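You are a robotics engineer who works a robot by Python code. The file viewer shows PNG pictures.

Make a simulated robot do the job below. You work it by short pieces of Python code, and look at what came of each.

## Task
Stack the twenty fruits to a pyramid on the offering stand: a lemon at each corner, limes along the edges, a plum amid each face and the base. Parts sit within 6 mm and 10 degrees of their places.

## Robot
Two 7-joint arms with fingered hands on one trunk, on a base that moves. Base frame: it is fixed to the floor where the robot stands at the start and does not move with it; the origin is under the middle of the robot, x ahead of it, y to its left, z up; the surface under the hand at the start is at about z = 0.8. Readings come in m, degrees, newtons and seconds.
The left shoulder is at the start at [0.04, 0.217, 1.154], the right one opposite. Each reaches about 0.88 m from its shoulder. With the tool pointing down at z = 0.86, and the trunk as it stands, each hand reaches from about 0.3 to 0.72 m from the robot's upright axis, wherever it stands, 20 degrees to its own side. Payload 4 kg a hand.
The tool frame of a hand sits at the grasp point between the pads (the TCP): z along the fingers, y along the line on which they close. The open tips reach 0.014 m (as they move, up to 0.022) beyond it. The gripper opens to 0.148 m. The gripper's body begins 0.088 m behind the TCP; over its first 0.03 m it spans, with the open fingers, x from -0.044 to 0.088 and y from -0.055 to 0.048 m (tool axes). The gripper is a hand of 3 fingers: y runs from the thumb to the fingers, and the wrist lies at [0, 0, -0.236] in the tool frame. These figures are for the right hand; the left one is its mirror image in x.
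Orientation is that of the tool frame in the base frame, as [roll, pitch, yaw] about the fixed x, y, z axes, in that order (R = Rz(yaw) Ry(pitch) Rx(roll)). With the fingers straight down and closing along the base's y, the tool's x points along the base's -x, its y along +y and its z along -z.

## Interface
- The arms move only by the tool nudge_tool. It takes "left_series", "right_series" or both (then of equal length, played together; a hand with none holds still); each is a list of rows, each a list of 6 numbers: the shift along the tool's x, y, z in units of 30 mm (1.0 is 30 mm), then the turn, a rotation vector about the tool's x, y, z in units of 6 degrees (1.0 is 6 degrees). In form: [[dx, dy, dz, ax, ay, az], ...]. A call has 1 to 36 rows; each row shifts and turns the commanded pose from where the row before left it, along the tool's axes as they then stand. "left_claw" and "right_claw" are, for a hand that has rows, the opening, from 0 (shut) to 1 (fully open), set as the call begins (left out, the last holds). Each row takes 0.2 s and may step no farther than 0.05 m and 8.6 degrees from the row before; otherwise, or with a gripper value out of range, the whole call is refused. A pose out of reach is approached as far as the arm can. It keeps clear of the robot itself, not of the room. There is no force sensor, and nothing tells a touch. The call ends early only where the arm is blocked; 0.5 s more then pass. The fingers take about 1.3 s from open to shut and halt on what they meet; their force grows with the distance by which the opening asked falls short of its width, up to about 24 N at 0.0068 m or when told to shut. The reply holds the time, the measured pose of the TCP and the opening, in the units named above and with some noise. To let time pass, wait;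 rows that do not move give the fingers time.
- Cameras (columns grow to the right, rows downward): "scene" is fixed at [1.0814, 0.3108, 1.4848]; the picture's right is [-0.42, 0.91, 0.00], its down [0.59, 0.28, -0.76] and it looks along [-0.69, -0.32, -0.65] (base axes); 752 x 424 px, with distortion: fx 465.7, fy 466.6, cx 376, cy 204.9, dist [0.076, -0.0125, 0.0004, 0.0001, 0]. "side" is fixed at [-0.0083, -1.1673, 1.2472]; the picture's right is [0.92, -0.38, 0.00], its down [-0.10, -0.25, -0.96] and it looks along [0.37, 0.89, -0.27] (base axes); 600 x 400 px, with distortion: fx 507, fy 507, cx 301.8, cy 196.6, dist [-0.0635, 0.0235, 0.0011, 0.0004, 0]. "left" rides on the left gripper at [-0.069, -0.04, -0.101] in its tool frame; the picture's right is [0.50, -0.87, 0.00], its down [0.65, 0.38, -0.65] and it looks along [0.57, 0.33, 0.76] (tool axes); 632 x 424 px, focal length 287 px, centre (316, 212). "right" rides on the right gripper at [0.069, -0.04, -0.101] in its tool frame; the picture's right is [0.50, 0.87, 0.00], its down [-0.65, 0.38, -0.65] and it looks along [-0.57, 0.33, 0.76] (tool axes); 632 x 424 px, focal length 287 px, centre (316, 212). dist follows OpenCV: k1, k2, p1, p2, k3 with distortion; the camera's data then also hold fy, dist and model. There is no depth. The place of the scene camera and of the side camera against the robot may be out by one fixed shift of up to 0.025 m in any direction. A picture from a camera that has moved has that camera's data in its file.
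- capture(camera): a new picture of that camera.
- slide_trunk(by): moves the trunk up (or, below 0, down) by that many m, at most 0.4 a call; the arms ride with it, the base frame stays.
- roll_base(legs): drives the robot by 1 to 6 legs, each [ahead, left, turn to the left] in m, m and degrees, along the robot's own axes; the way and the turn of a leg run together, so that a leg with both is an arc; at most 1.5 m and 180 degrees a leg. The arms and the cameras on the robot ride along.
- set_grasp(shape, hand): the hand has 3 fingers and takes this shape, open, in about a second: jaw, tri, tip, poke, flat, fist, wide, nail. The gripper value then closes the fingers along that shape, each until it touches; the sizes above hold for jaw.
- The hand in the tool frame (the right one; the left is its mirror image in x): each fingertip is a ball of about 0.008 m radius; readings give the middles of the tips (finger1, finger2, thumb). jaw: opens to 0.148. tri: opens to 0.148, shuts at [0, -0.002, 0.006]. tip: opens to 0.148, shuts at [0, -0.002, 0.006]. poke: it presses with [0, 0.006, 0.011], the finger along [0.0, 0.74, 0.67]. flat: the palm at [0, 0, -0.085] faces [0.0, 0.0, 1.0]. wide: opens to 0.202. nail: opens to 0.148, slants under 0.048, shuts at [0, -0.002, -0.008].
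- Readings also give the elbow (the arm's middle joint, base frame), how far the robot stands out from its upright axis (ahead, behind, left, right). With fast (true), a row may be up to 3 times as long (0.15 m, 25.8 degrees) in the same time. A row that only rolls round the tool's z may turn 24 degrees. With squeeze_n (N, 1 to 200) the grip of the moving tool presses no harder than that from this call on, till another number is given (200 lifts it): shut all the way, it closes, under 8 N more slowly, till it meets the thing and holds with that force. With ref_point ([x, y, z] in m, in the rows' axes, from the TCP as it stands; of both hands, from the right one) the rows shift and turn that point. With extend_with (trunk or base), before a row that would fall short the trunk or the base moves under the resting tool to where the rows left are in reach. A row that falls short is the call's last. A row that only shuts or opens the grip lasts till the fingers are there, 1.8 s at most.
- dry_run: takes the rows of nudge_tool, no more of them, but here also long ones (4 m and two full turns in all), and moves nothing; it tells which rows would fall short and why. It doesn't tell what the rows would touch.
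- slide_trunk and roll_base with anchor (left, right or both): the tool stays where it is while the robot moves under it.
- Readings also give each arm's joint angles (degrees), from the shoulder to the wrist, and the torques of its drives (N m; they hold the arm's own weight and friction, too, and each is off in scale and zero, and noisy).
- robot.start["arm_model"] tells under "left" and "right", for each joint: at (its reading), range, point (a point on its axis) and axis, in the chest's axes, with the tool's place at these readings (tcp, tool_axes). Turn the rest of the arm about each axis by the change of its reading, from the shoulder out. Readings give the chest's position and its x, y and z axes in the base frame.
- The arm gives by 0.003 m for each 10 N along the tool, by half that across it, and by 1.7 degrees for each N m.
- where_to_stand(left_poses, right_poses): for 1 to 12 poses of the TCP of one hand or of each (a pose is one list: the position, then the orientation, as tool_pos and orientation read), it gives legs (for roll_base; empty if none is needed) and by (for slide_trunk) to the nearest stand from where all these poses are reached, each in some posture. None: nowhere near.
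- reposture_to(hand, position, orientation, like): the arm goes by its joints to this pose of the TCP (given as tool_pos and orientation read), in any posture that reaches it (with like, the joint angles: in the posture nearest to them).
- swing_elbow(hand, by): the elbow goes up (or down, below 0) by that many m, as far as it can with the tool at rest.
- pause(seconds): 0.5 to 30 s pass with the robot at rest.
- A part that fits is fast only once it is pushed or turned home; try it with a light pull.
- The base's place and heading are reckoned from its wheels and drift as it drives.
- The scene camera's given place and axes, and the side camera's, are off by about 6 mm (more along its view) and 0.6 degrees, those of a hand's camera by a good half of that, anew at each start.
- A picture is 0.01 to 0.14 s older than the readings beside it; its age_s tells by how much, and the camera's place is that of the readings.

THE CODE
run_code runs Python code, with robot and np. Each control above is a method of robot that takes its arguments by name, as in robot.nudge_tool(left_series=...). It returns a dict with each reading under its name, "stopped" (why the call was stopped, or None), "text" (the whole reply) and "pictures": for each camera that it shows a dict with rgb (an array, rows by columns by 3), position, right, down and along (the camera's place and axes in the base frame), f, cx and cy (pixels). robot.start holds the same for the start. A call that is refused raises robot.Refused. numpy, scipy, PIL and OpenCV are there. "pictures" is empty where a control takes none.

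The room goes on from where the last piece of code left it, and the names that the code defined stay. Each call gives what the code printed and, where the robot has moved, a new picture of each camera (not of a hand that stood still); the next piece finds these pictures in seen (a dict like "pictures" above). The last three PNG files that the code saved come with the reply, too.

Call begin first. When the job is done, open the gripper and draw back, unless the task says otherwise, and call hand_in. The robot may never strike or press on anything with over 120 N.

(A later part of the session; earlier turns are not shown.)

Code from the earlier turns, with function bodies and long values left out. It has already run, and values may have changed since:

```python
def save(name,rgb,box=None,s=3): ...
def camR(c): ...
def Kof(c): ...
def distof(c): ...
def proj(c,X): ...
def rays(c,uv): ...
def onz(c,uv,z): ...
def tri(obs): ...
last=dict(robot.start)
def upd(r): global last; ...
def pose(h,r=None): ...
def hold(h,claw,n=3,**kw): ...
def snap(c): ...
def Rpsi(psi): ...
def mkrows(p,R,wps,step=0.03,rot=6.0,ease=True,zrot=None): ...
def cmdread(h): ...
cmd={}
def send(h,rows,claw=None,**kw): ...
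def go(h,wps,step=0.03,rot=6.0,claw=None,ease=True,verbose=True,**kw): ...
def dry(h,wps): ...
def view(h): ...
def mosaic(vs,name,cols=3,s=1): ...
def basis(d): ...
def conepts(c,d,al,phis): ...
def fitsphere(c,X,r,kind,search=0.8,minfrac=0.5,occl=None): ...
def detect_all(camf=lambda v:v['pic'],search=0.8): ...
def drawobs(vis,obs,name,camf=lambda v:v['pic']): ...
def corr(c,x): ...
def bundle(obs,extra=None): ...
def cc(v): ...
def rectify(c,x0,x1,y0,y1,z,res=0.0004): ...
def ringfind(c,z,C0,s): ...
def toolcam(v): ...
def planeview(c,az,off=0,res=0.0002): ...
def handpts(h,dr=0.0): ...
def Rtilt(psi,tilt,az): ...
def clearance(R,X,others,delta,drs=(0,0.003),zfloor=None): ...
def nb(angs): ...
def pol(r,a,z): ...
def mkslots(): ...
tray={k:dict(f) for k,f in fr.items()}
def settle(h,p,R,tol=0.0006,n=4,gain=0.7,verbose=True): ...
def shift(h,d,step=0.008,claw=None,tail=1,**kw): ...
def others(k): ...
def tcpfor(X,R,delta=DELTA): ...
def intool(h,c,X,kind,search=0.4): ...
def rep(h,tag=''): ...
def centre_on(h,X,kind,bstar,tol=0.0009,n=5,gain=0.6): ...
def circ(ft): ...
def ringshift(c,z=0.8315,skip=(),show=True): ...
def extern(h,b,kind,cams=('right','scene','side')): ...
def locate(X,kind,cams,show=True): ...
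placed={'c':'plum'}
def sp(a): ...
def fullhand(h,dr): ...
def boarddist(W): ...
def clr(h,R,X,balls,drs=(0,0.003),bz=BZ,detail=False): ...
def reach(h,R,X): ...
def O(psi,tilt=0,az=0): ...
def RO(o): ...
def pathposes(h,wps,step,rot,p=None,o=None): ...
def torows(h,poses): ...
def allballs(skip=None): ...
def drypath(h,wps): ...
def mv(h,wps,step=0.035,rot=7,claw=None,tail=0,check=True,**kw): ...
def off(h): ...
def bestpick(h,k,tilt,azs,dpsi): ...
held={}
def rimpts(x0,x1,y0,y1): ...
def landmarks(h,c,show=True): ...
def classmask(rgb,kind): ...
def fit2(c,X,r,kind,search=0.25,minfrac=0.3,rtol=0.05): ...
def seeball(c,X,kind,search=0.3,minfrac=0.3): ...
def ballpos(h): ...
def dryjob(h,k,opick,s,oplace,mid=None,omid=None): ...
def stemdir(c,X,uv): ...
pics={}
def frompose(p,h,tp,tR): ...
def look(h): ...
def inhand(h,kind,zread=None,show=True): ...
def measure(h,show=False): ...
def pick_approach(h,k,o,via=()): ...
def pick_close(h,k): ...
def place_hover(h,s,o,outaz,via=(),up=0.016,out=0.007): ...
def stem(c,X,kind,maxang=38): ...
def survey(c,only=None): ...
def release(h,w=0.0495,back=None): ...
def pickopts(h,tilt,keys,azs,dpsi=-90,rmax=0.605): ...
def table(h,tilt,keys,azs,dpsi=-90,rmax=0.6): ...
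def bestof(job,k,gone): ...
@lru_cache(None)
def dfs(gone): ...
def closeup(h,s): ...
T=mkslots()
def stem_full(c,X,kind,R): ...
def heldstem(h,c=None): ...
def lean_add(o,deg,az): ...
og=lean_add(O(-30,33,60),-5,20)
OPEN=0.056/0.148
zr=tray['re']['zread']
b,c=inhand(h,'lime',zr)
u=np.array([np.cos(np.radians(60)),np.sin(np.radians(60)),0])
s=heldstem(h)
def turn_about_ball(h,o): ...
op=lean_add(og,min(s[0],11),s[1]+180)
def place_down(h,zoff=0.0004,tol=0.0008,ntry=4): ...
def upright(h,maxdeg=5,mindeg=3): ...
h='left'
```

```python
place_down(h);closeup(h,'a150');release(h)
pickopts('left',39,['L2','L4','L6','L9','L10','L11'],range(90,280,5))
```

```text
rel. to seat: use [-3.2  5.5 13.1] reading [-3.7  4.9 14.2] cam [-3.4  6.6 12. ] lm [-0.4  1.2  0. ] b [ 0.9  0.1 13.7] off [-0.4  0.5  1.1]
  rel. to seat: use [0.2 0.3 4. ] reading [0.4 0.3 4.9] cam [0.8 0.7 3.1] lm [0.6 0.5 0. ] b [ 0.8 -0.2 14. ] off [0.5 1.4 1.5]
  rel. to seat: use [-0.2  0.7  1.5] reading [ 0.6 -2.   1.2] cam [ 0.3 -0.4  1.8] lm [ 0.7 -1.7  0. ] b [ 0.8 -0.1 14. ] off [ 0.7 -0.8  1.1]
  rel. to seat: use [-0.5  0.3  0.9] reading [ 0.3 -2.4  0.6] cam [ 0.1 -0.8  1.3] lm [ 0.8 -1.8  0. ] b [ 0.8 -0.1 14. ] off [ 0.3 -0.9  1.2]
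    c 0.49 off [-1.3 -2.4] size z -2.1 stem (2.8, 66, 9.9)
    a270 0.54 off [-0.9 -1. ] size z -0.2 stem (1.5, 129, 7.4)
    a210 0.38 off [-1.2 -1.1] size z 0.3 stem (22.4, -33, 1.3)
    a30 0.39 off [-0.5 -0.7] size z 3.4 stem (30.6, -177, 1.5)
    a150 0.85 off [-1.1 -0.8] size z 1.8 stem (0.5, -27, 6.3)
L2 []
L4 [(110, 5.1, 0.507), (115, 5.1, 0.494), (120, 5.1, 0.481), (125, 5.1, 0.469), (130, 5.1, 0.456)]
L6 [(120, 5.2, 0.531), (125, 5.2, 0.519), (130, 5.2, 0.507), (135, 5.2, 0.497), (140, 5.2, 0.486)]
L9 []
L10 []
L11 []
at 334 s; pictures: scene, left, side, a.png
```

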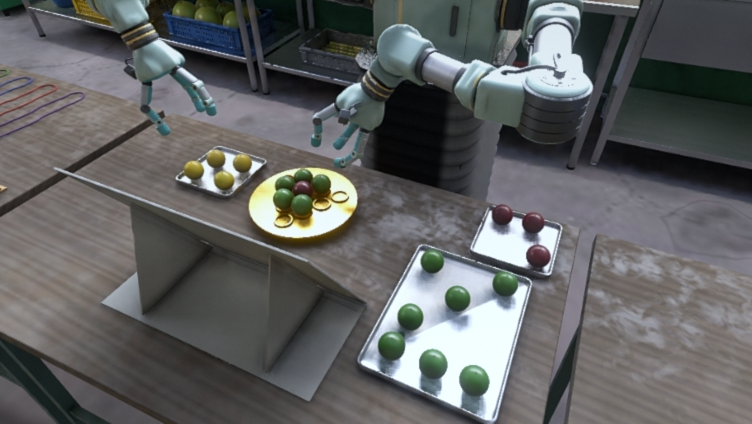

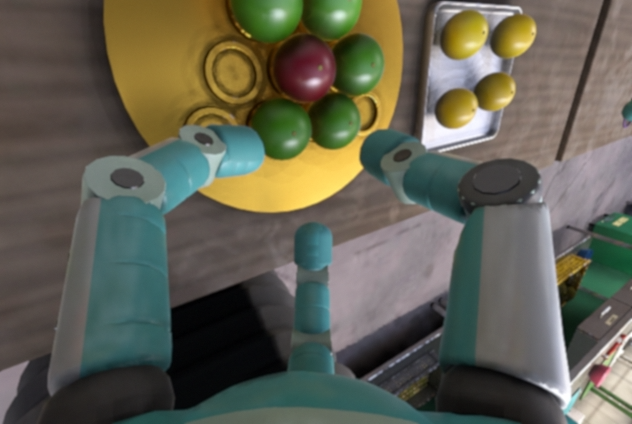

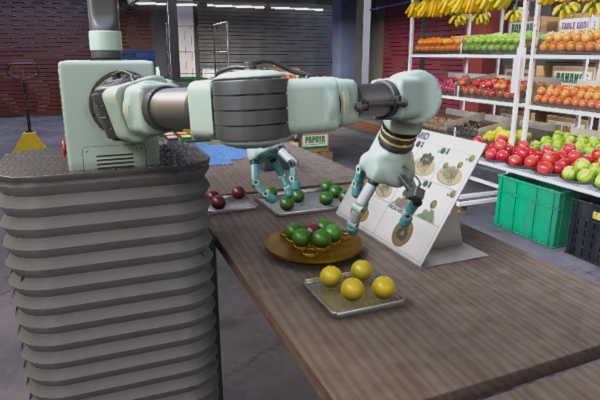

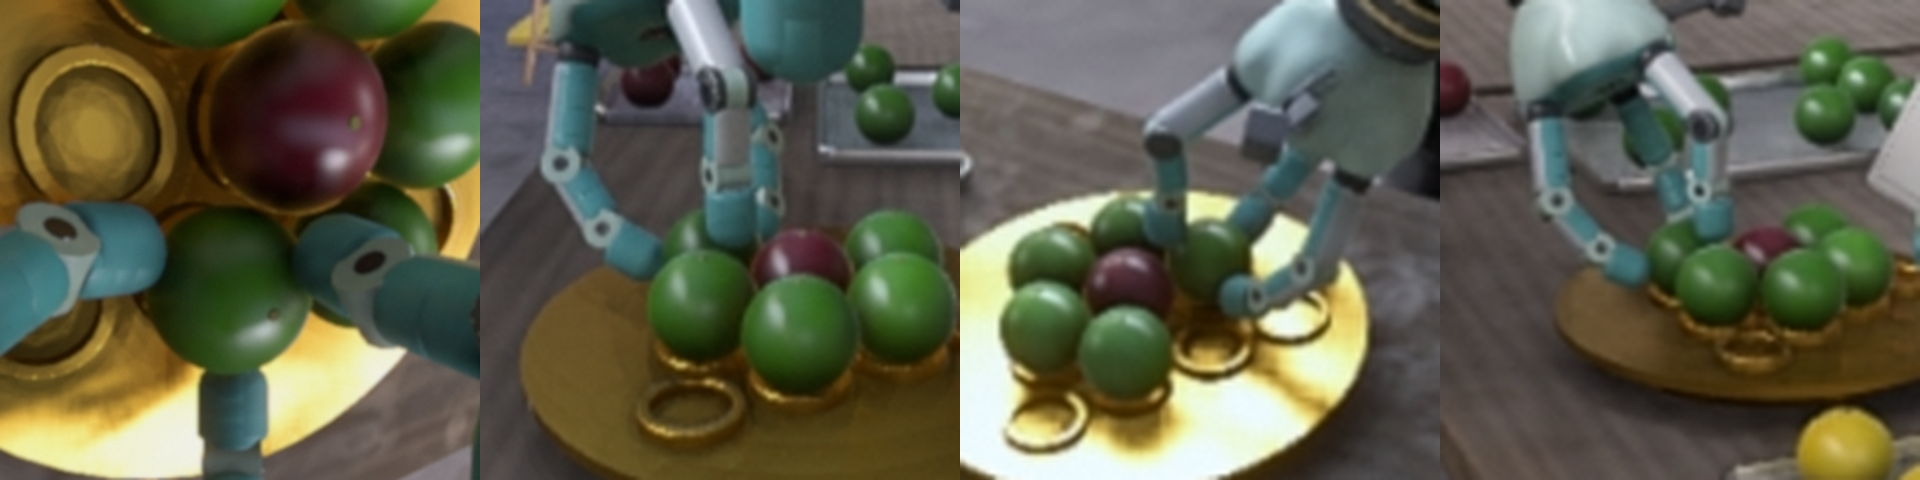

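```python
BZ=0.0135
pick_approach(h,'L6',O(42,39,132),via=[([0.50,0.05,0.98],O(35,34,125))])
pick_close(h,'L6')
place_hover(h,'a90',O(0,39,90),90,via=[([0.52,0.10,0.96],O(25,39,115))],up=0.016,out=0.009)
print(clr(h,RO(held[h]['o']),T['a90'],allballs(),bz=held[h]['b'][2],detail=True))
heldstem(h);print(last['left_joint angles'],last['left_elbow'])
BZ=0.013
```

```text
pick clearance [22.1 28.3  5.2 54.6]
  high: seen off [-1.5 -0.   0. ] off [1.8 2.4 3.9]
  seen off [-1.1 -1.6  0. ] 0.97 by size [-1.1 -0.9  1.1]
  ball in tool [ 0.5  0.4 11.8] 0.83 off [1.  0.3 3.3]
  held by size [-0.4 -0.1 12.3] by axis [-0.8 -0.4 11.6] 0.81 uv [308.2 177.4] tips c [-1.6  1. ] w 0.0367
  use [-0.0005 -0.0002  0.0121]
place clearance [  4.4   2.1   8.1 133. ]
  held by size [-1.2 -0.9 11.5] by axis [-0.1 -0.2 13.5] 0.72 uv [308.7 176.4] tips c [-1.1  1.3] w 0.0367
   lm c 0.41 at z [ 0.2 -1.2  0. ] by size [ 0.8 -0.3  1.3]
   lm a330 0.44 at z [ 1.  -0.8  0. ] by size [1.3 0.4 1.4]
   lm a270 0.54 at z [ 1.  -0.2  0. ] by size [ 0.3 -1.5 -1.3]
   lm a30 0.85 at z [ 0.8 -0.8  0. ] by size [1.2 0.5 2.4]
  rel. to seat: use [ 0.5  9.7 16.2] reading [-1.1  8.5 16.3] cam [ 1.4  9.3 16.1] lm [ 0.8 -0.7  0. ] b [-0.7 -0.6 12.5] off [-0.2 -0.5  2. ]
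[  4.2   1.9   7.9 133. ]
  stem in hand (1.6, -98, 3.9)
[77.7, 24.2, -91.4, 108.0, -112.9, 56.6, -23.0] [0.3753, 0.3372, 1.0798]
at 353 s; pictures: scene, left, side
```

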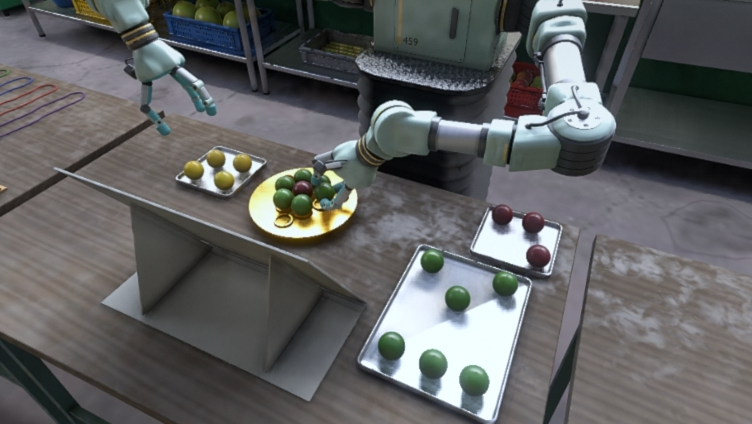

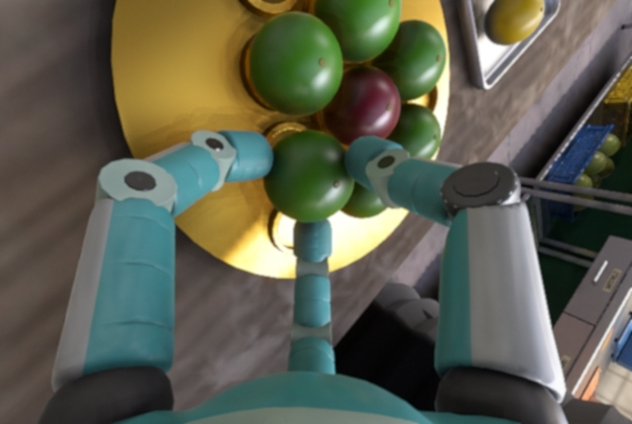

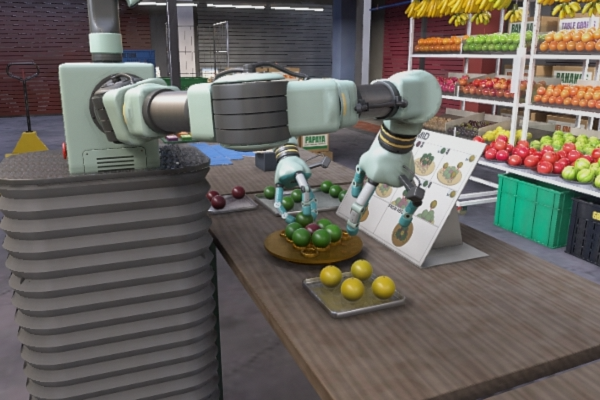

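```python
place_down(h,zoff=0.0007);closeup(h,'a90');survey(pics['m'])
```

```text
rel. to seat: use [ 0.6  9.6 16.2] reading [-1.1  8.3 16.3] cam [ 1.4  9.1 16.1] lm [ 0.7 -0.7  0. ] b [-0.6 -0.5 12.5] off [-0.2 -0.5  2. ]
  rel. to seat: use [-0.3  2.3  2.9] reading [-1.2  1.   3.3] cam [-1.2  1.7  2.6] lm [-1.2 -0.9  0. ] b [-0.2 -0.4 12.5] off [0.5 1.5 1.8]
  rel. to seat: use [-0.   1.6  4.1] reading [-1.1  0.5  4.1] cam [-0.8  0.6  4.1] lm [-1.  -1.4  0. ] b [-0.5 -0.5 12.4] off [0.3 2.1 2.5]
  rel. to seat: use [ 0.2 -0.2  3.1] reading [-0.8 -0.7  3.4] cam [ 1.2 -0.4  2.7] lm [ 1.  -0.3  0. ] b [-0.2 -0.4 12.5] off [0.7 1.6 1.9]
  rel. to seat: use [-0.6  0.3  1.6] reading [-2.  -1.1  1.8] cam [-0.6  0.2  1.3] lm [-0.2 -0.3  0. ] b [ 0.1 -0.2 12.5] off [-0.2  1.   2.4]
    a330 0.39 off [ 0.1 -0.4] size z 1.7 stem (6.5, -117, 7.8)
    a270 0.43 off [-0.4 -0.4] size z -0.7 stem (2.0, 144, 5.9)
    a30 0.91 off [-0.2 -0.3] size z 2.5 stem (1.7, 164, 8.9)
at 356 s; pictures: scene, left, side, a.png
```

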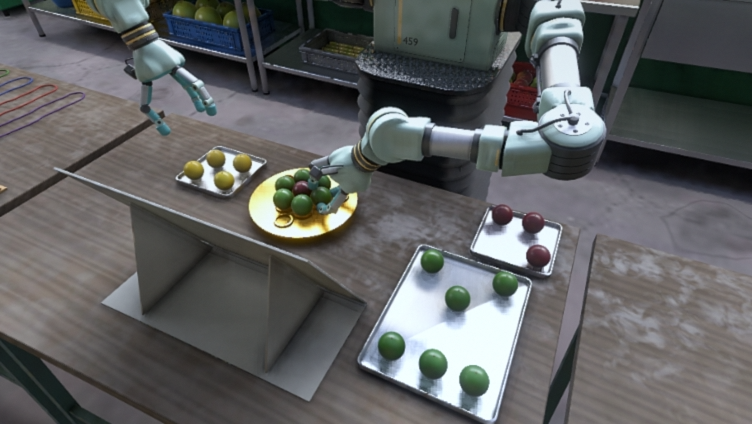

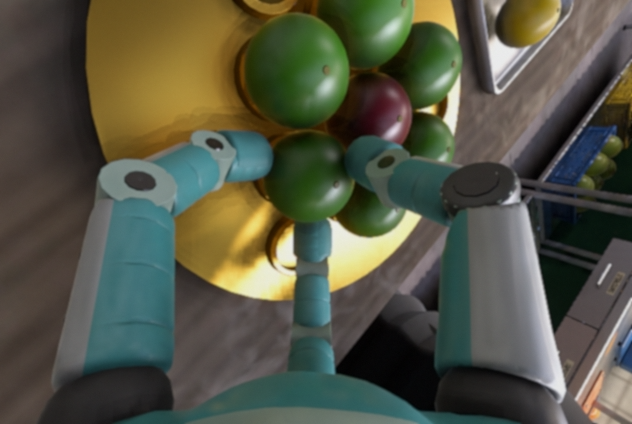

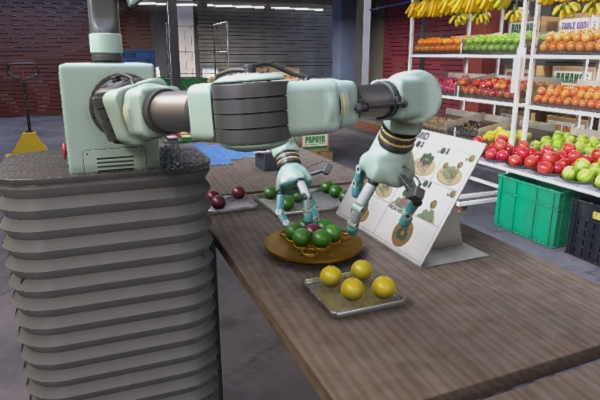

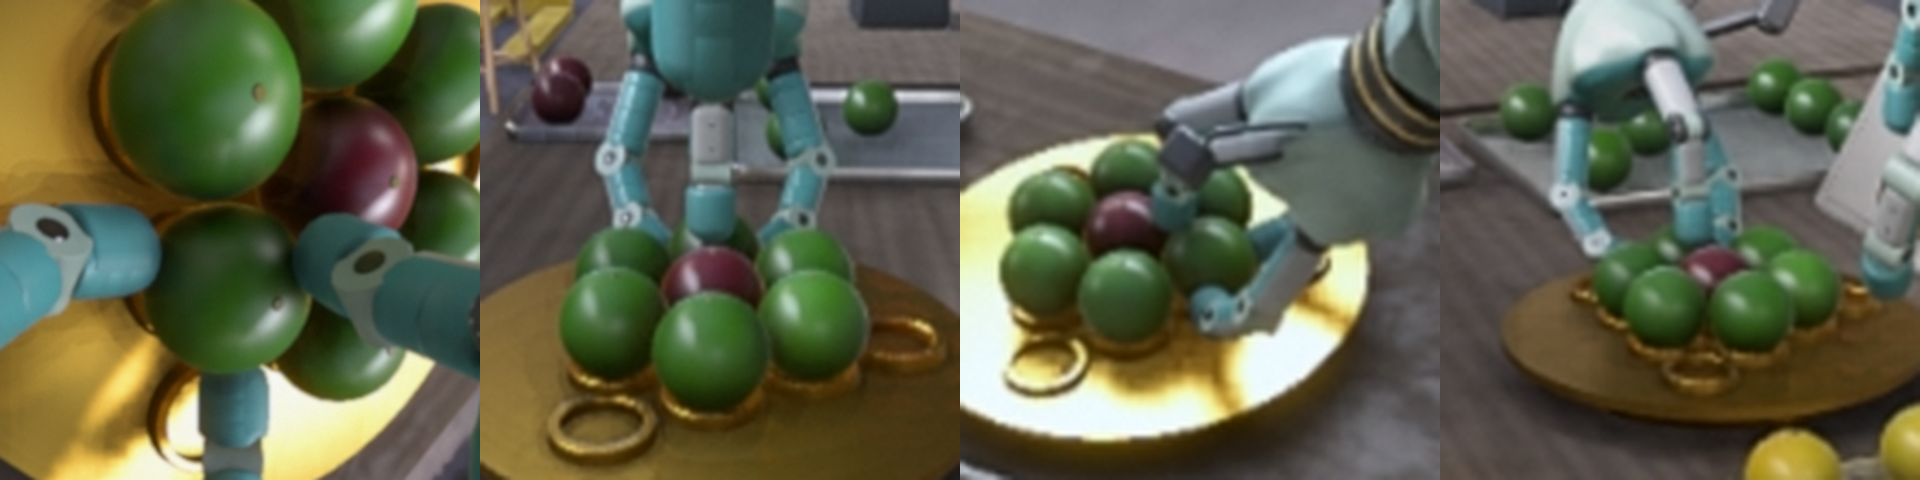

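```python
release(h)
mv('left',[([0.44,-0.11,0.96],O(90))],claw=0.7,tail=1)
c=look('left');survey(c)
save('a.png',c['rgb'],(200,20,440,220),4)
mv('left',[([0.45,0.30,1.02],O(60))],step=0.045)
pickopts('right',32,['Y0','Y1','Y2','Y3'],range(90,370,10),rmax=0.62)
print(dryjob('right','Y3',O(120,32,90),'k0',O(30,32,0)))
```

```text
c 0.46 off [-0.4 -0.7] size z 3.0 stem (1.2, -11, 7.6)
    a330 0.36 off [ 0.1 -1.1] size z -1.7 stem (3.2, -135, 8.3)
    a270 0.58 off [ 0.3 -0. ] size z -1.2 stem (2.3, 169, 5.9)
    a30 0.95 off [ 0.1 -0.3] size z 2.7 stem (1.5, 129, 9.2)
    a150 0.35 off [-0.8 -0. ] size z -4.1 stem (29.7, -89, 1.6)
    a90 0.84 off [-0.4 -0.4] size z 1.8 stem (1.5, -39, 6.0)
    c 0.5 off [-0.7 -0.3] size z -0.1 stem (3.1, 36, 5.9)
    a330 0.78 off [0.2 0.1] size z -2.4 stem (3.8, -142, 5.0)
    a270 0.61 off [-0.3  0.8] size z -4.7 stem (2.5, 95, 3.6)
    a210 0.61 off [-0.2  0.7] size z -3.1 stem (5.4, -70, 2.9)
    a30 0.78 off [-0.2  0.4] size z 0.2 stem (1.9, 76, 7.0)
    a150 0.76 off [-0.3  0.7] size z -1.2 stem (0.5, -27, 3.8)
    a90 0.88 off [-0.3  0.5] size z 1.7 stem (1.8, -7, 5.8)
Y0 [(320, 3.6, 0.608), (310, 3.5, 0.602), (330, 2.7, 0.61), (160, 2.6, 0.356), (300, 2.4, 0.593)]
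Y1 [(240, 4.6, 0.441), (190, 4.0, 0.336), (120, 3.8, 0.327), (250, 3.8, 0.462), (230, 3.5, 0.419)]
Y2 [(270, 7.4, 0.45), (90, 6.2, 0.368), (280, 3.5, 0.467), (100, 3.3, 0.347), (260, 3.2, 0.431)]
Y3 [(200, 2.6, 0.359), (290, 2.6, 0.539), (90, 2.5, 0.436), (160, 2.4, 0.327), (170, 2.4, 0.328)]
(True, 'every row is in reach')
at 368 s; pictures: scene, left, side, a.png
```

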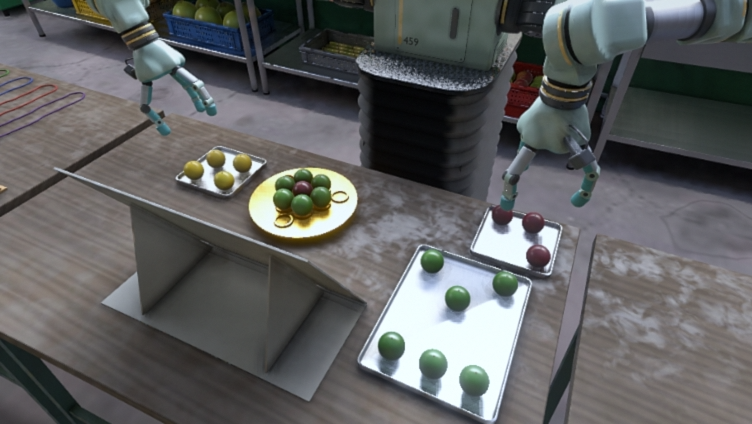

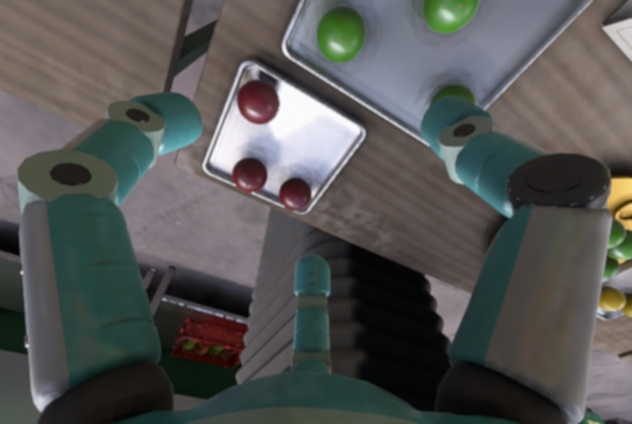

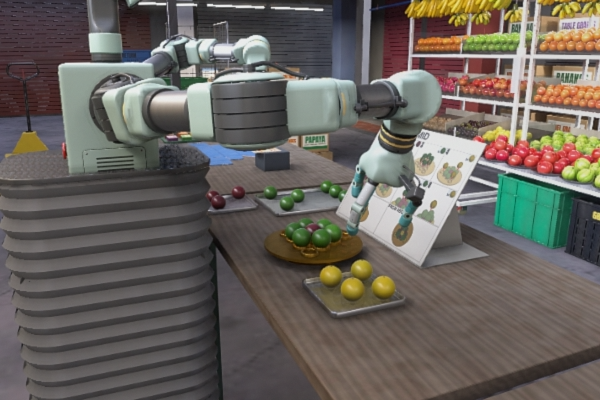

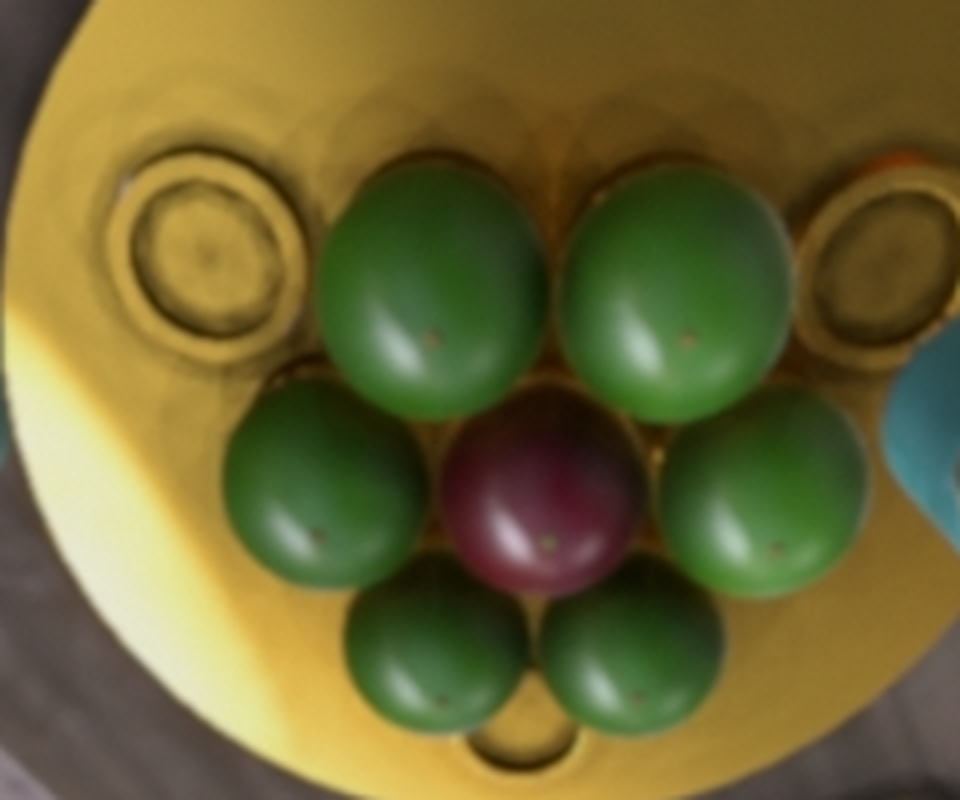

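```python
h='right'
pick_approach(h,'Y2',O(180,32,270))
pick_close(h,'Y2')
place_hover(h,'k240',O(150,32,240),240)
upright(h);print(last['right_joint angles'],last['right_elbow'])
```

```text
pick clearance [ 11.6   7.4   9.  177.7]
  high: seen off [ 0.6 -1.7  0. ] off [ 3.3 -1.  -2.9]
  seen off [ 0.2 -1.1  0. ] 1.0 by size [ 0.  -0.9 -0.5]
  ball in tool [-0.9  1.2 13.1] 1.0 off [-0.5  0.9 -0.7]
  held by size [ 0.   0.8 13.7] by axis [ 0.4  0.6 13. ] 0.77 uv [321.  177.8] tips c [0.4 0.5] w 0.0354
  use [0.0002 0.0007 0.0134]
place clearance [  4.4  11.   10.4 191.5]
  held by size [ 0.5  0.7 13.3] by axis [-0.2  1.2 14.7] 0.73 uv [321.4 177.4] tips c [-0.4  1. ] w 0.0352
   lm c 0.52 at z [-0.5  0.1  0. ] by size [-0.5 -0.5  0.6]
   lm a270 0.83 at z [-0.1 -0.8  0. ] by size [-0.1 -2.6  2.9]
   lm a150 0.46 at z [-0.6  1.6  0. ] by size [-1.4  4.7 -2.7]
   lm a90 0.52 at z [ 0.1 -0.5  0. ] by size [ 0.2 -4.5  3.1]
  rel. to seat: use [-3.  -5.2 15.1] reading [-3.8 -3.2 15.2] cam [-3.1 -5.7 15. ] lm [-0.2 -0.2  0. ] b [ 0.2  0.9 13.9] off [ 1.4  2.1 -1. ]
  stem in hand (1.9, 14, 32.7)
[79.5, 72.9, -97.9, 133.3, -120.9, 54.9, -12.2] [0.1725, -0.5585, 1.1356]
at 386 s; pictures: scene, right, side
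```

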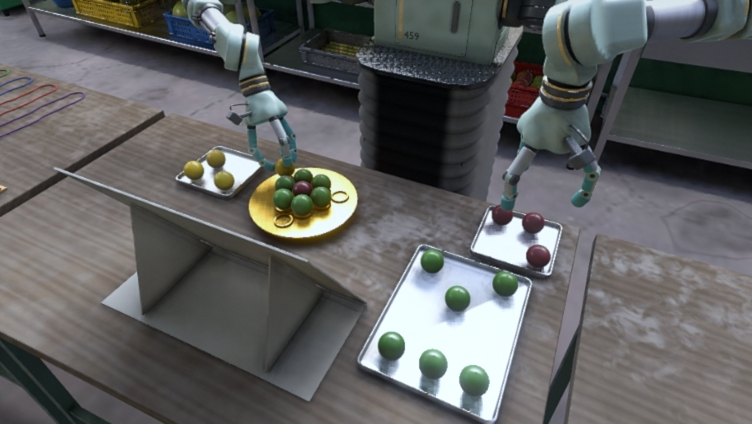

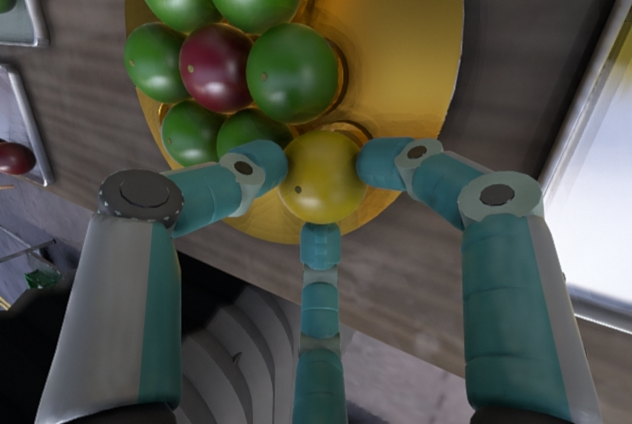

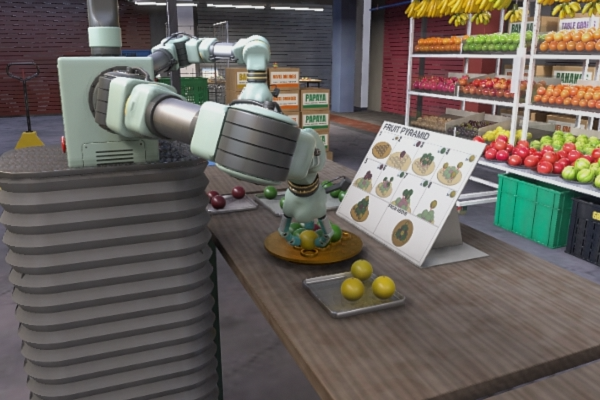

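```python
place_down(h);closeup(h,'k240');release(h)
BZ=0.012
pickopts('right',32,['Y0','Y1','Y3'],range(90,300,10),rmax=0.62)
```

```text
rel. to seat: use [-3.  -5.4 15. ] reading [-3.8 -3.2 15.1] cam [-3.1 -5.7 14.8] lm [-0.3  0.   0. ] b [ 0.2  0.9 13.9] off [ 1.4  2.1 -1. ]
  rel. to seat: use [-0.1 -1.   2.7] reading [-0.9  0.3  2.4] cam [-0.4 -0.7  3.1] lm [-0.6  0.6  0. ] b [ 0.2  1.  14. ] off [ 1.5  0.4 -2.1]
  rel. to seat: use [-0.  -1.5  2.8] reading [-0.8 -0.2  2.4] cam [-0.2 -1.3  3.1] lm [-0.4  0.5  0. ] b [ 0.7  0.5 12.9] off [ 1.3 -0.5 -0.5]
  rel. to seat: use [ 0.1 -0.5  2.3] reading [-1.5 -0.8  2.5] cam [ 0.8 -0.6  2.1] lm [ 0.5 -0.2  0. ] b [ 0.6  0.8 12.8] off [ 0.6 -1.5  0.8]
  rel. to seat: use [ 0.  -0.6  2.5] reading [-1.5 -0.8  2.6] cam [ 0.7 -0.8  2.3] lm [ 0.6 -0.3  0. ] b [ 0.9  1.  12.7] off [ 0.6 -1.6  1.9]
    c 0.5 off [-0.1  2.9] size z 1.4 stem (1.5, -39, 10.6)
    a270 0.86 off [0.2 1.6] size z 4.0 stem (3.0, 122, 6.9)
    a210 0.39 off [-0.7  2.5] size z 3.1 stem (19.3, 76, 1.0)
    a150 0.4 off [-0.5  4.1] size z -1.1 stem (1.6, -98, 6.0)
    a90 0.59 off [0.2 4.4] size z -0.4 stem (2.3, -79, 7.1)
    k240 0.85 off [-0.5  1.3] size z 4.3 stem (10.0, -58, 33.7)
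Y0 [(160, 2.6, 0.357), (270, 2.3, 0.551), (180, 2.1, 0.373)]
Y1 [(120, 9.0, 0.328), (130, 9.0, 0.314), (140, 9.0, 0.305), (150, 9.0, 0.302), (160, 9.0, 0.303)]
Y3 [(240, 3.8, 0.441), (150, 3.3, 0.333), (140, 3.2, 0.342), (160, 3.2, 0.328), (130, 2.8, 0.356)]
at 394 s; pictures: scene, right, side, a.png
```

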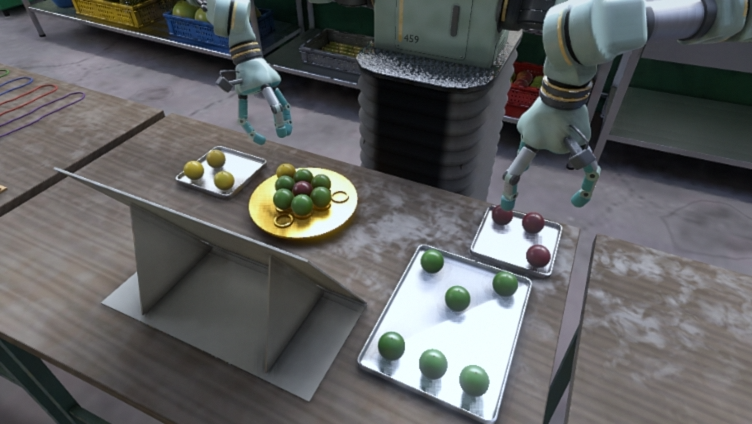

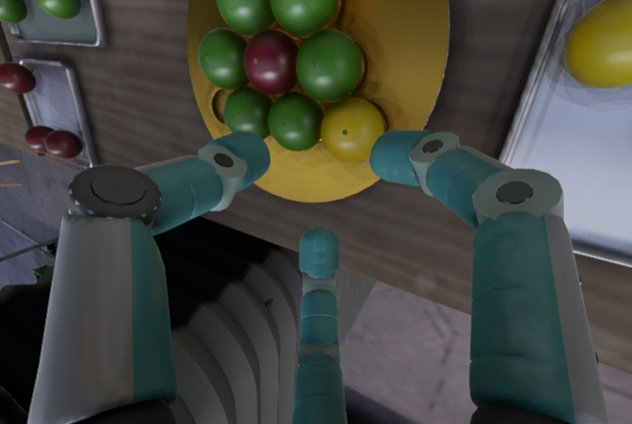

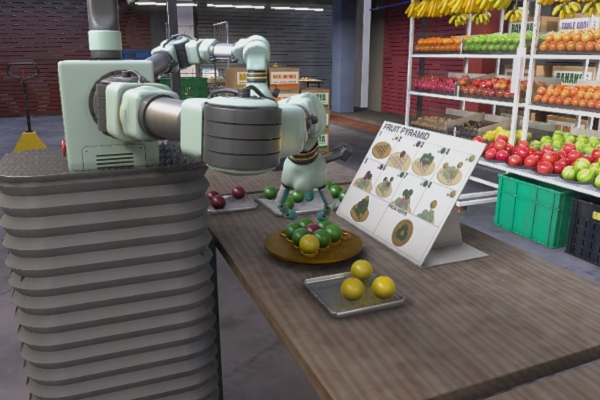

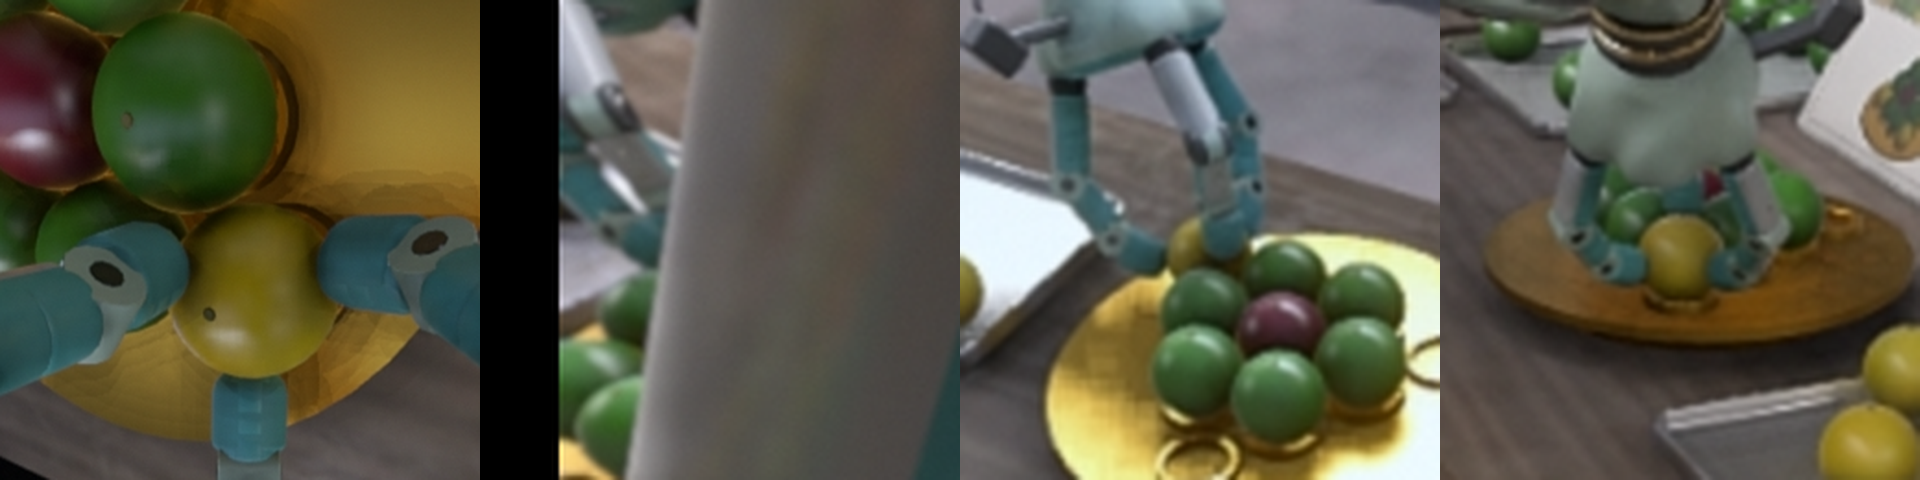

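```python
def landmarks3(c,show=False,skip=()):
    A=np.diag([1/0.004**2,1/0.004**2,1/0.0018**2]);bb=np.zeros(3);items=[]
    for j,kind in placed.items():
        if j in skip: continue
        o=seeball(c,T[j],kind,0.25,0.35)
        if o and np.linalg.norm(o['Xz']-T[j])<0.008:
            d=o['d'];M=np.eye(3)-np.outer(d,d);items.append((j,M,M@(c['position']-T[j]),o['frac'],o))
    if not items: return None
    t=np.zeros(3);w=[(f/0.0005)**2 for _,_,_,f,_ in items];ww=list(w)
    for it in range(3):
        t=np.linalg.solve(A+sum(wi*M for wi,(_,M,_,_,_) in zip(ww,items)),sum(wi*v for wi,(_,_,v,_,_) in zip(ww,items)))
        rs=[np.linalg.norm(M@t-v) for _,M,v,_,_ in items];ww=[wi/(1+(r/0.0008)**2) for wi,r in zip(w,rs)]
    if show: print('   lms',[(j,round(f,2),round(r*1000,1)) for (j,_,_,f,_),r in zip(items,rs)])
    return t
print(landmarks3(pics['m'],True,('k240',)),landmarks3(pics['r'],True))
def measure(h,show=False):
    H=held[h];b,c=inhand(h,H['kind'],H['zread'],show=show)
    if b is None: raise RuntimeError('no ball in hand')
    H['b']=0.5*H['b']+0.5*b;H['blast']=b;lm=landmarks3(c,show)
    tp,tR=pose(h);Xr=tp+tR.apply(H['b']);Xc=c['tp']+c['tR'].apply(H['b'])
    X=(Xr+Xc)/2
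    if lm is not None: X=0.8*(Xc-lm)+0.2*X
    s=T[H['s']];print('  rel. to seat: use',((X-s)*1000).round(1),'reading',((Xr-s)*1000).round(1),'cam',((Xc-s)*1000).round(1),'lm',None if lm is None else (lm*1000).round(1),'b',(b*1000).round(1),'off',(off(h)*1000).round(1))
    pics['m']=c
    return X-s
def place_down(h,zoff=0.0005,tol=0.0008,ntry=4):
    H=held[h];e=measure(h);want=H['u']*0.0003+[0,0,0.0045]
    shift(h,want-e,step=0.004,tail=1);bs=[H['blast'][2]]
    for i in range(ntry+1):
        e=measure(h);bs.append(H['blast'][2])
        if np.hypot(*(e-want)[:2])<tol or i==ntry: break
        d=(want-e)*0.55;d[2]=d[2]*0.7 if e[2]<0.0035 else 0;shift(h,d,tail=1)
    want=np.array([0,0,zoff]);b0=np.median(bs)
    for i in range(4):
        d=want-e;d[:2]*=0.5;d[2]=max(-0.003,min(0,d[2])*(0.8 if i==0 else 0.6))
        shift(h,d,step=0.002,tail=1);e=measure(h)
        if H['blast'][2]<b0-0.0008: print('  contact');break
        if np.hypot(*e[:2])<1.25*tol and e[2]<zoff+0.001: break
    return e
def regrasp(h,s,og,outaz,via=()):
    global OPEN
    kind=placed.pop(s);tray['re']=dict(X=T[s].copy(),kind=kind)
    OPEN=0.053/0.148
    try: pick_approach(h,'re',og,via)
    finally: OPEN=0.056/0.148
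    zr=tray['re']['zread'];hold(h,0,5,squeeze_n=5)
    b,c=inhand(h,kind,zr);tray.pop('re')
    u=np.array([np.cos(np.radians(outaz)),np.sin(np.radians(outaz)),0])
    held[h]=dict(kind=kind,b=b,k='re',zread=zr,s=s,u=u,o=og)
    e0=measure(h,True)
    shift(h,u*0.007+[0,0,0.016],step=0.004,tail=1);measure(h)
    return e0
BZ=0.0125
og=lean_add(O(150,34,240),5,-58);print(clr(h,RO(og),T['k240'],allballs('k240'),(0,0.005),detail=True),clr(h,RO(lean_add(og,10,122)),T['k240'],allballs('k240'),detail=True))
e0=regrasp(h,'k240',og,240)
upright(h,maxdeg=11)
```

```text
lms [('c', 0.46, np.float64(0.4)), ('a270', 0.81, np.float64(0.1)), ('a90', 0.54, np.float64(0.4))]
   lms [('c', 0.5, np.float64(0.4)), ('a270', 0.86, np.float64(0.2)), ('a210', 0.39, np.float64(0.4)), ('a150', 0.4, np.float64(1.0)), ('a90', 0.59, np.float64(0.9)), ('k240', 0.85, np.float64(0.2))]
[ 0.0006 -0.0007  0.0004] [0.     0.0007 0.0019]
[  5.5   8.9   6.1 188.3] [  3.4   9.6   8.3 193.4]
pick clearance [  5.5   8.9   5.3 187. ]
  high: seen off [0.5 1.  0. ] off [ 1.9  1.4 -0.2]
  seen off [-0.6 -0.7  0. ] 0.94 by size [ 0.3 -2.5  2.9]
  ball in tool [-0.8  0.9 13. ] 0.91 off [ 0.6 -1.2  0.3]
  held by size [ 0.  -0.6 11.2] by axis [-0.6 -0.3 12.2] 0.73 uv [318.3 179.5] tips c [-0.4  0. ] w 0.0377
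  held by size [ 0.1 -0.7 11.1] by axis [-0.6 -0.3 12.3] 0.69 uv [318.3 179.4] tips c [-0.4  0. ] w 0.0377
   lms [('c', 0.43, np.float64(0.3)), ('a270', 0.84, np.float64(0.1)), ('a150', 0.4, np.float64(0.2)), ('a90', 0.53, np.float64(0.4))]
  rel. to seat: use [-0.1  0.2  1.3] reading [-1.3 -1.5  2.5] cam [-0.2  0.3  1.5] lm [-0.4 -0.   0.4] b [-0.5 -0.4 12.1] off [ 0.3 -1.5  0.3]
  rel. to seat: use [-3.9 -5.  17.2] reading [-5.  -5.1 17.4] cam [-3.5 -4.6 18.1] lm [0.3 0.4 1.1] b [-0.8 -0.4 12.2] off [ 0.2  0.9 -0.8]
  stem in hand (9.9, -53, 38.7)
  turn to [150.     -19.7066 -26.5772] [  3.8   9.3   8.  192.8] from [  5.2   8.6   6.5 189.3]
  stem in hand (2.3, -96, 38.2)
at 403 s; pictures: scene, right, side
```

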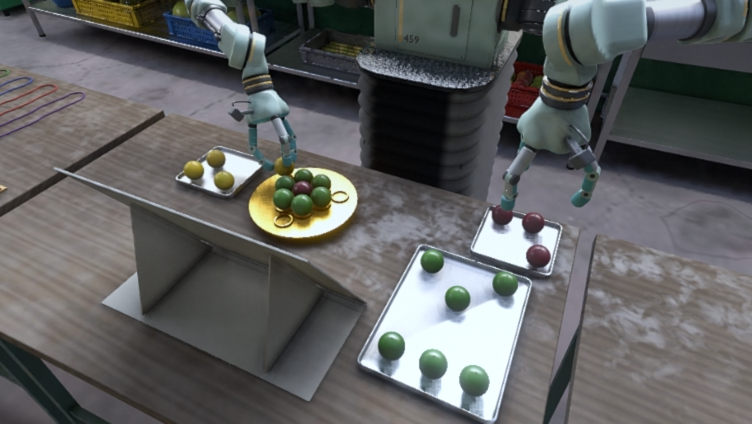

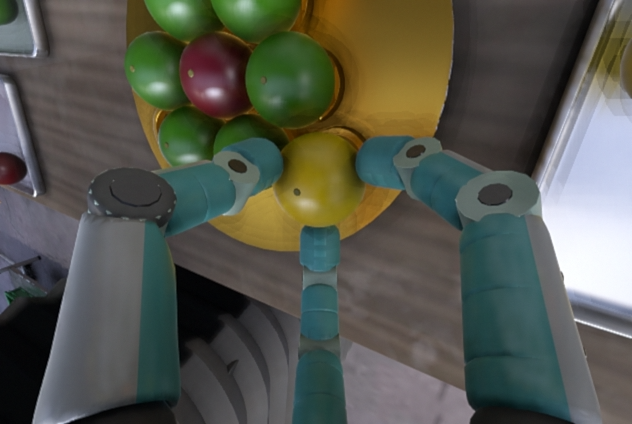

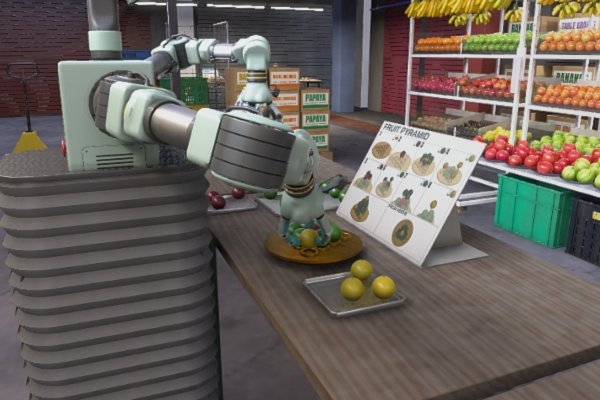

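```python
place_down(h,zoff=0.0015);heldstem(h);release(h)
BZ=0.012
pick_approach(h,'Y1',O(60,32,150),via=[([0.40,-0.33,0.97],O(110,25,200))])
pick_close(h,'Y1')
place_hover(h,'k120',O(30,32,120),120,via=[([0.42,-0.25,0.96],O(50,30,140))])
upright(h);print(last['right_joint angles'],last['right_elbow'])
```

```text
rel. to seat: use [-2.7 -5.7 16.8] reading [-5.3 -5.2 16.7] cam [-2.2 -5.5 17.8] lm [0.2 0.4 1.2] b [-0.8 -0.4 11.9] off [-0.   0.8 -1.6]
  rel. to seat: use [-1.4 -0.4  5.3] reading [-2.2  0.1  5.6] cam [-2.3 -0.3  6.2] lm [-1.1  0.2  1. ] b [-0.6  0.  11.8] off [ 0.7  0.9 -0.4]
  rel. to seat: use [-0.4 -0.4  4.6] reading [-3.  -0.2  4.8] cam [-0.5  0.2  5.6] lm [-0.5  0.7  1.1] b [-0.7  0.  12. ] off [-0.8  0.5 -1.1]
  rel. to seat: use [-0.2 -0.6  2.8] reading [-1.  -0.3  3.2] cam [ 0.2 -0.2  3.6] lm [0.3 0.5 1. ] b [-0.6 -0.2 11.9] off [ 1.   0.2 -0.3]
  rel. to seat: use [-0.4 -1.   2.3] reading [-1.3 -0.7  2.8] cam [-0.1 -0.6  3.3] lm [0.3 0.5 1.2] b [-0.6 -0.3 12. ] off [ 0.5 -0.6  0.1]
  rel. to seat: use [-0.2 -0.7  1.8] reading [-1.1 -0.3  1.8] cam [-1.  -0.5  2.7] lm [-1.   0.3  1.1] b [-0.8 -0.2 11.7] off [ 0.6 -0.7 -0.6]
  stem in hand (3.7, -94, 36.0)
    c 0.57 off [0.2 2.1] size z -1.5 stem (2.0, -54, 11.1)
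    a270 0.93 off [0.3 1.1] size z 2.4 stem (2.1, 117, 7.2)
    a210 0.38 off [-0.2  2.1] size z 1.2 stem (37.9, 165, 2.1)
    a150 0.42 off [0.3 2.9] size z -1.5 stem (0.9, -104, 6.5)
    a90 0.56 off [0.9 2.4] size z 0.9 stem (0.9, -104, 7.6)
    k240 0.96 off [0.2 0.9] size z 2.5 stem (3.7, -83, 36.7)
pick clearance [ 10.6  11.5   9.  205. ]
Traceback (most recent call last):
  File "code64", line 4, in <module>
    pick_approach(h,'Y1',O(60,32,150),via=[([0.40,-0.33,0.97],O(110,25,200))])
    ~~~~~~~~~~~~~^^^^^^^^^^^^^^^^^^^^^^^^^^^^^^^^^^^^^^^^^^^^^^^^^^^^^^^^^^^^^
  File "code42", line 39, in pick_approach
    if not ok: raise RuntimeError(t)
               ^^^^^^^^^^^^^^^^^^^^^
RuntimeError: right hand would fall short: row 5, 6, 7 (row 5: joint 4 at its end (1 is at the shoulder); short by 0.018 m and 11.0 degrees; another posture of the arm reaches the last pose; with extend_with the robot looks for a place from which the rows are in reach)
at 412 s; pictures: scene, right, side
```

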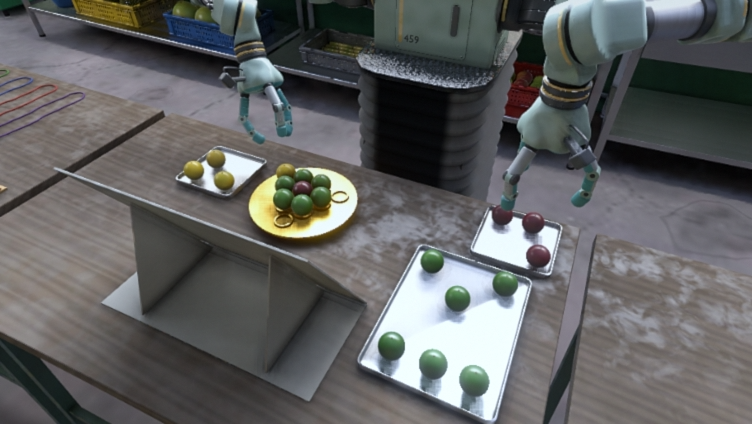

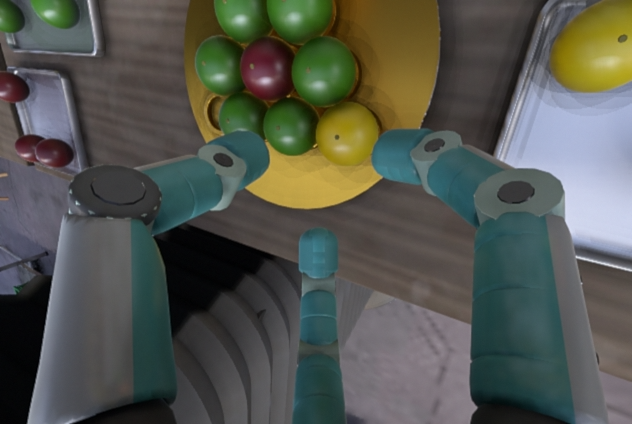

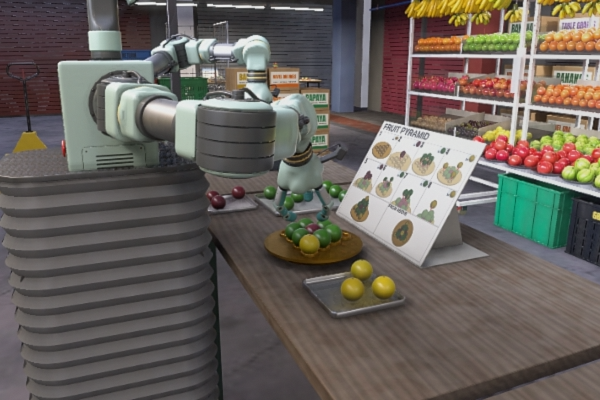

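```python
for az,m,rc in bestpick('right','Y1',32,range(100,280,10),-90):
    if m>3: print(az,m,rc,dryjob('right','Y1',O(az-90,32,az),'k120',O(30,32,120)))
```

```text
120 9.0 0.328 (True, 'every row is in reach')
130 9.0 0.314 (True, 'every row is in reach')
140 9.0 0.305 (False, 'right hand would fall short: row 6 (row 6: joint 3, 5 at its end (1 is at the shoulder); short by 0.024 m and 1.0 degrees; another posture of the arm reaches the last pose; with extend_with the robot looks for a place from which the rows are in reach)')
150 9.0 0.302 (False, 'right hand would fall short: row 5, 6, 8, 9 (row 5: joint 4 at its end (1 is at the shoulder); short by 0.031 m and 18.0 degrees; another posture of the arm reaches the last pose; with extend_with the robot looks for a place from which the rows are in reach)')
160 9.0 0.303 (False, 'right hand would fall short: row 4, 5, 7, 8, 9, 10 (row 4: joint 4 at its end (1 is at the shoulder); short by 0.026 m and 14.0 degrees; another posture of the arm reaches the last pose; with extend_with the robot looks for a place from which the rows are in reach)')
170 8.6 0.31 (False, 'right hand would fall short: row 7, 8, 9, 10 (row 7: joint 4 at its end (1 is at the shoulder); short by 0.077 m and 12.0 degrees; another posture of the arm reaches the last pose; with extend_with the robot looks for a place from which the rows are in reach)')
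180 5.7 0.321 (False, 'right hand would fall short: row 6, 7, 8, 9 (row 6: joint 4 at its end (1 is at the shoulder); short by 0.058 m and 10.0 degrees; another posture of the arm reaches the last pose; with extend_with the robot looks for a place from which the rows are in reach)')
190 4.0 0.337 (False, 'right hand would fall short: row 6, 7, 8, 9, 10 (row 6: joint 4 at its end (1 is at the shoulder); short by 0.016 m and 3.0 degrees; another posture of the arm reaches the last pose; with extend_with the robot looks for a place from which the rows are in reach)')
230 3.5 0.419 (True, 'every row is in reach')
240 4.6 0.441 (True, 'every row is in reach')
250 3.8 0.462 (True, 'every row is in reach')
at 412 s; pictures: scene, side
```

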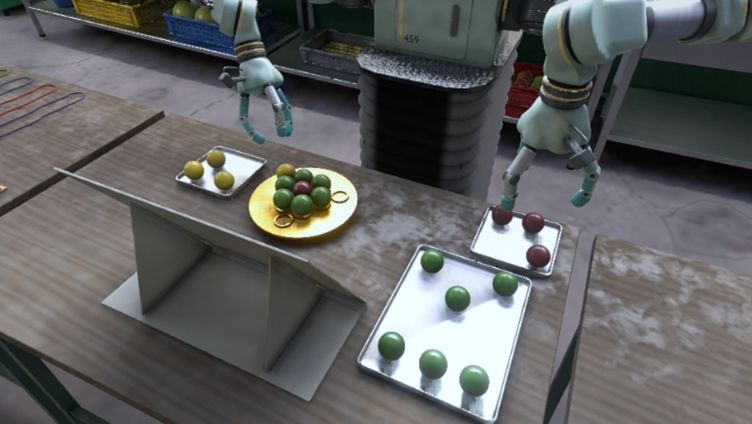

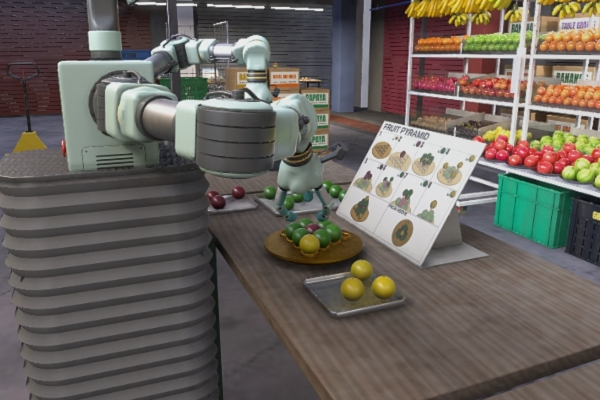

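```python
pick_approach(h,'Y1',O(150,32,240))
pick_close(h,'Y1')
place_hover(h,'k120',O(30,32,120),120,via=[([0.45,-0.25,0.97],O(90,10,180))])
upright(h);print(last['right_joint angles'],last['right_elbow'])
```

```text
pick clearance [ 10.7   4.6   9.  202. ]
  high: seen off [ 0.1 -0.5  0. ] off [ 2.1 -0.7 -3.5]
  seen off [-1.7 -1.7  0. ] 0.92 by size [-1.9 -1.4 -0.6]
  ball in tool [-0.6  0.1 13.8] 0.97 off [ 0.8 -0.5 -1.5]
  ball in tool [-0.8  0.2 12.9] 0.95 off [ 1.7 -0.5 -0.2]
  held by size [-0.6 -0.2 12. ] by axis [ 0.2 -0.7 10.6] 0.8 uv [318.4 180. ] tips c [ 0.4 -0.4] w 0.0367
  use [-0.0006 -0.0002  0.012 ]
place clearance [  4.4  11.   10.4 191.5]
  held by size [ 0.  -0.7 11.4] by axis [-0.1 -0.6 11.7] 0.79 uv [318.2 179.2] tips c [-0.2 -0.7] w 0.0366
   lms [('c', 0.47, np.float64(0.4)), ('a330', 0.49, np.float64(0.7)), ('a30', 0.45, np.float64(0.5)), ('a150', 0.72, np.float64(0.5)), ('a90', 0.38, np.float64(0.3))]
  rel. to seat: use [-3.3  6.1 14.8] reading [-2.7  7.  15.9] cam [-3.4  7.1 15.5] lm [-0.   1.2  0.9] b [-0.4 -0.5 12.1] off [ 0.1 -1.  -1.4]
  stem in hand (1.2, 22, 32.9)
[94.2, 2.8, -112.0, 117.1, -143.9, 125.7, 130.1] [0.407, -0.2079, 1.1806]
at 431 s; pictures: scene, right, side
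```

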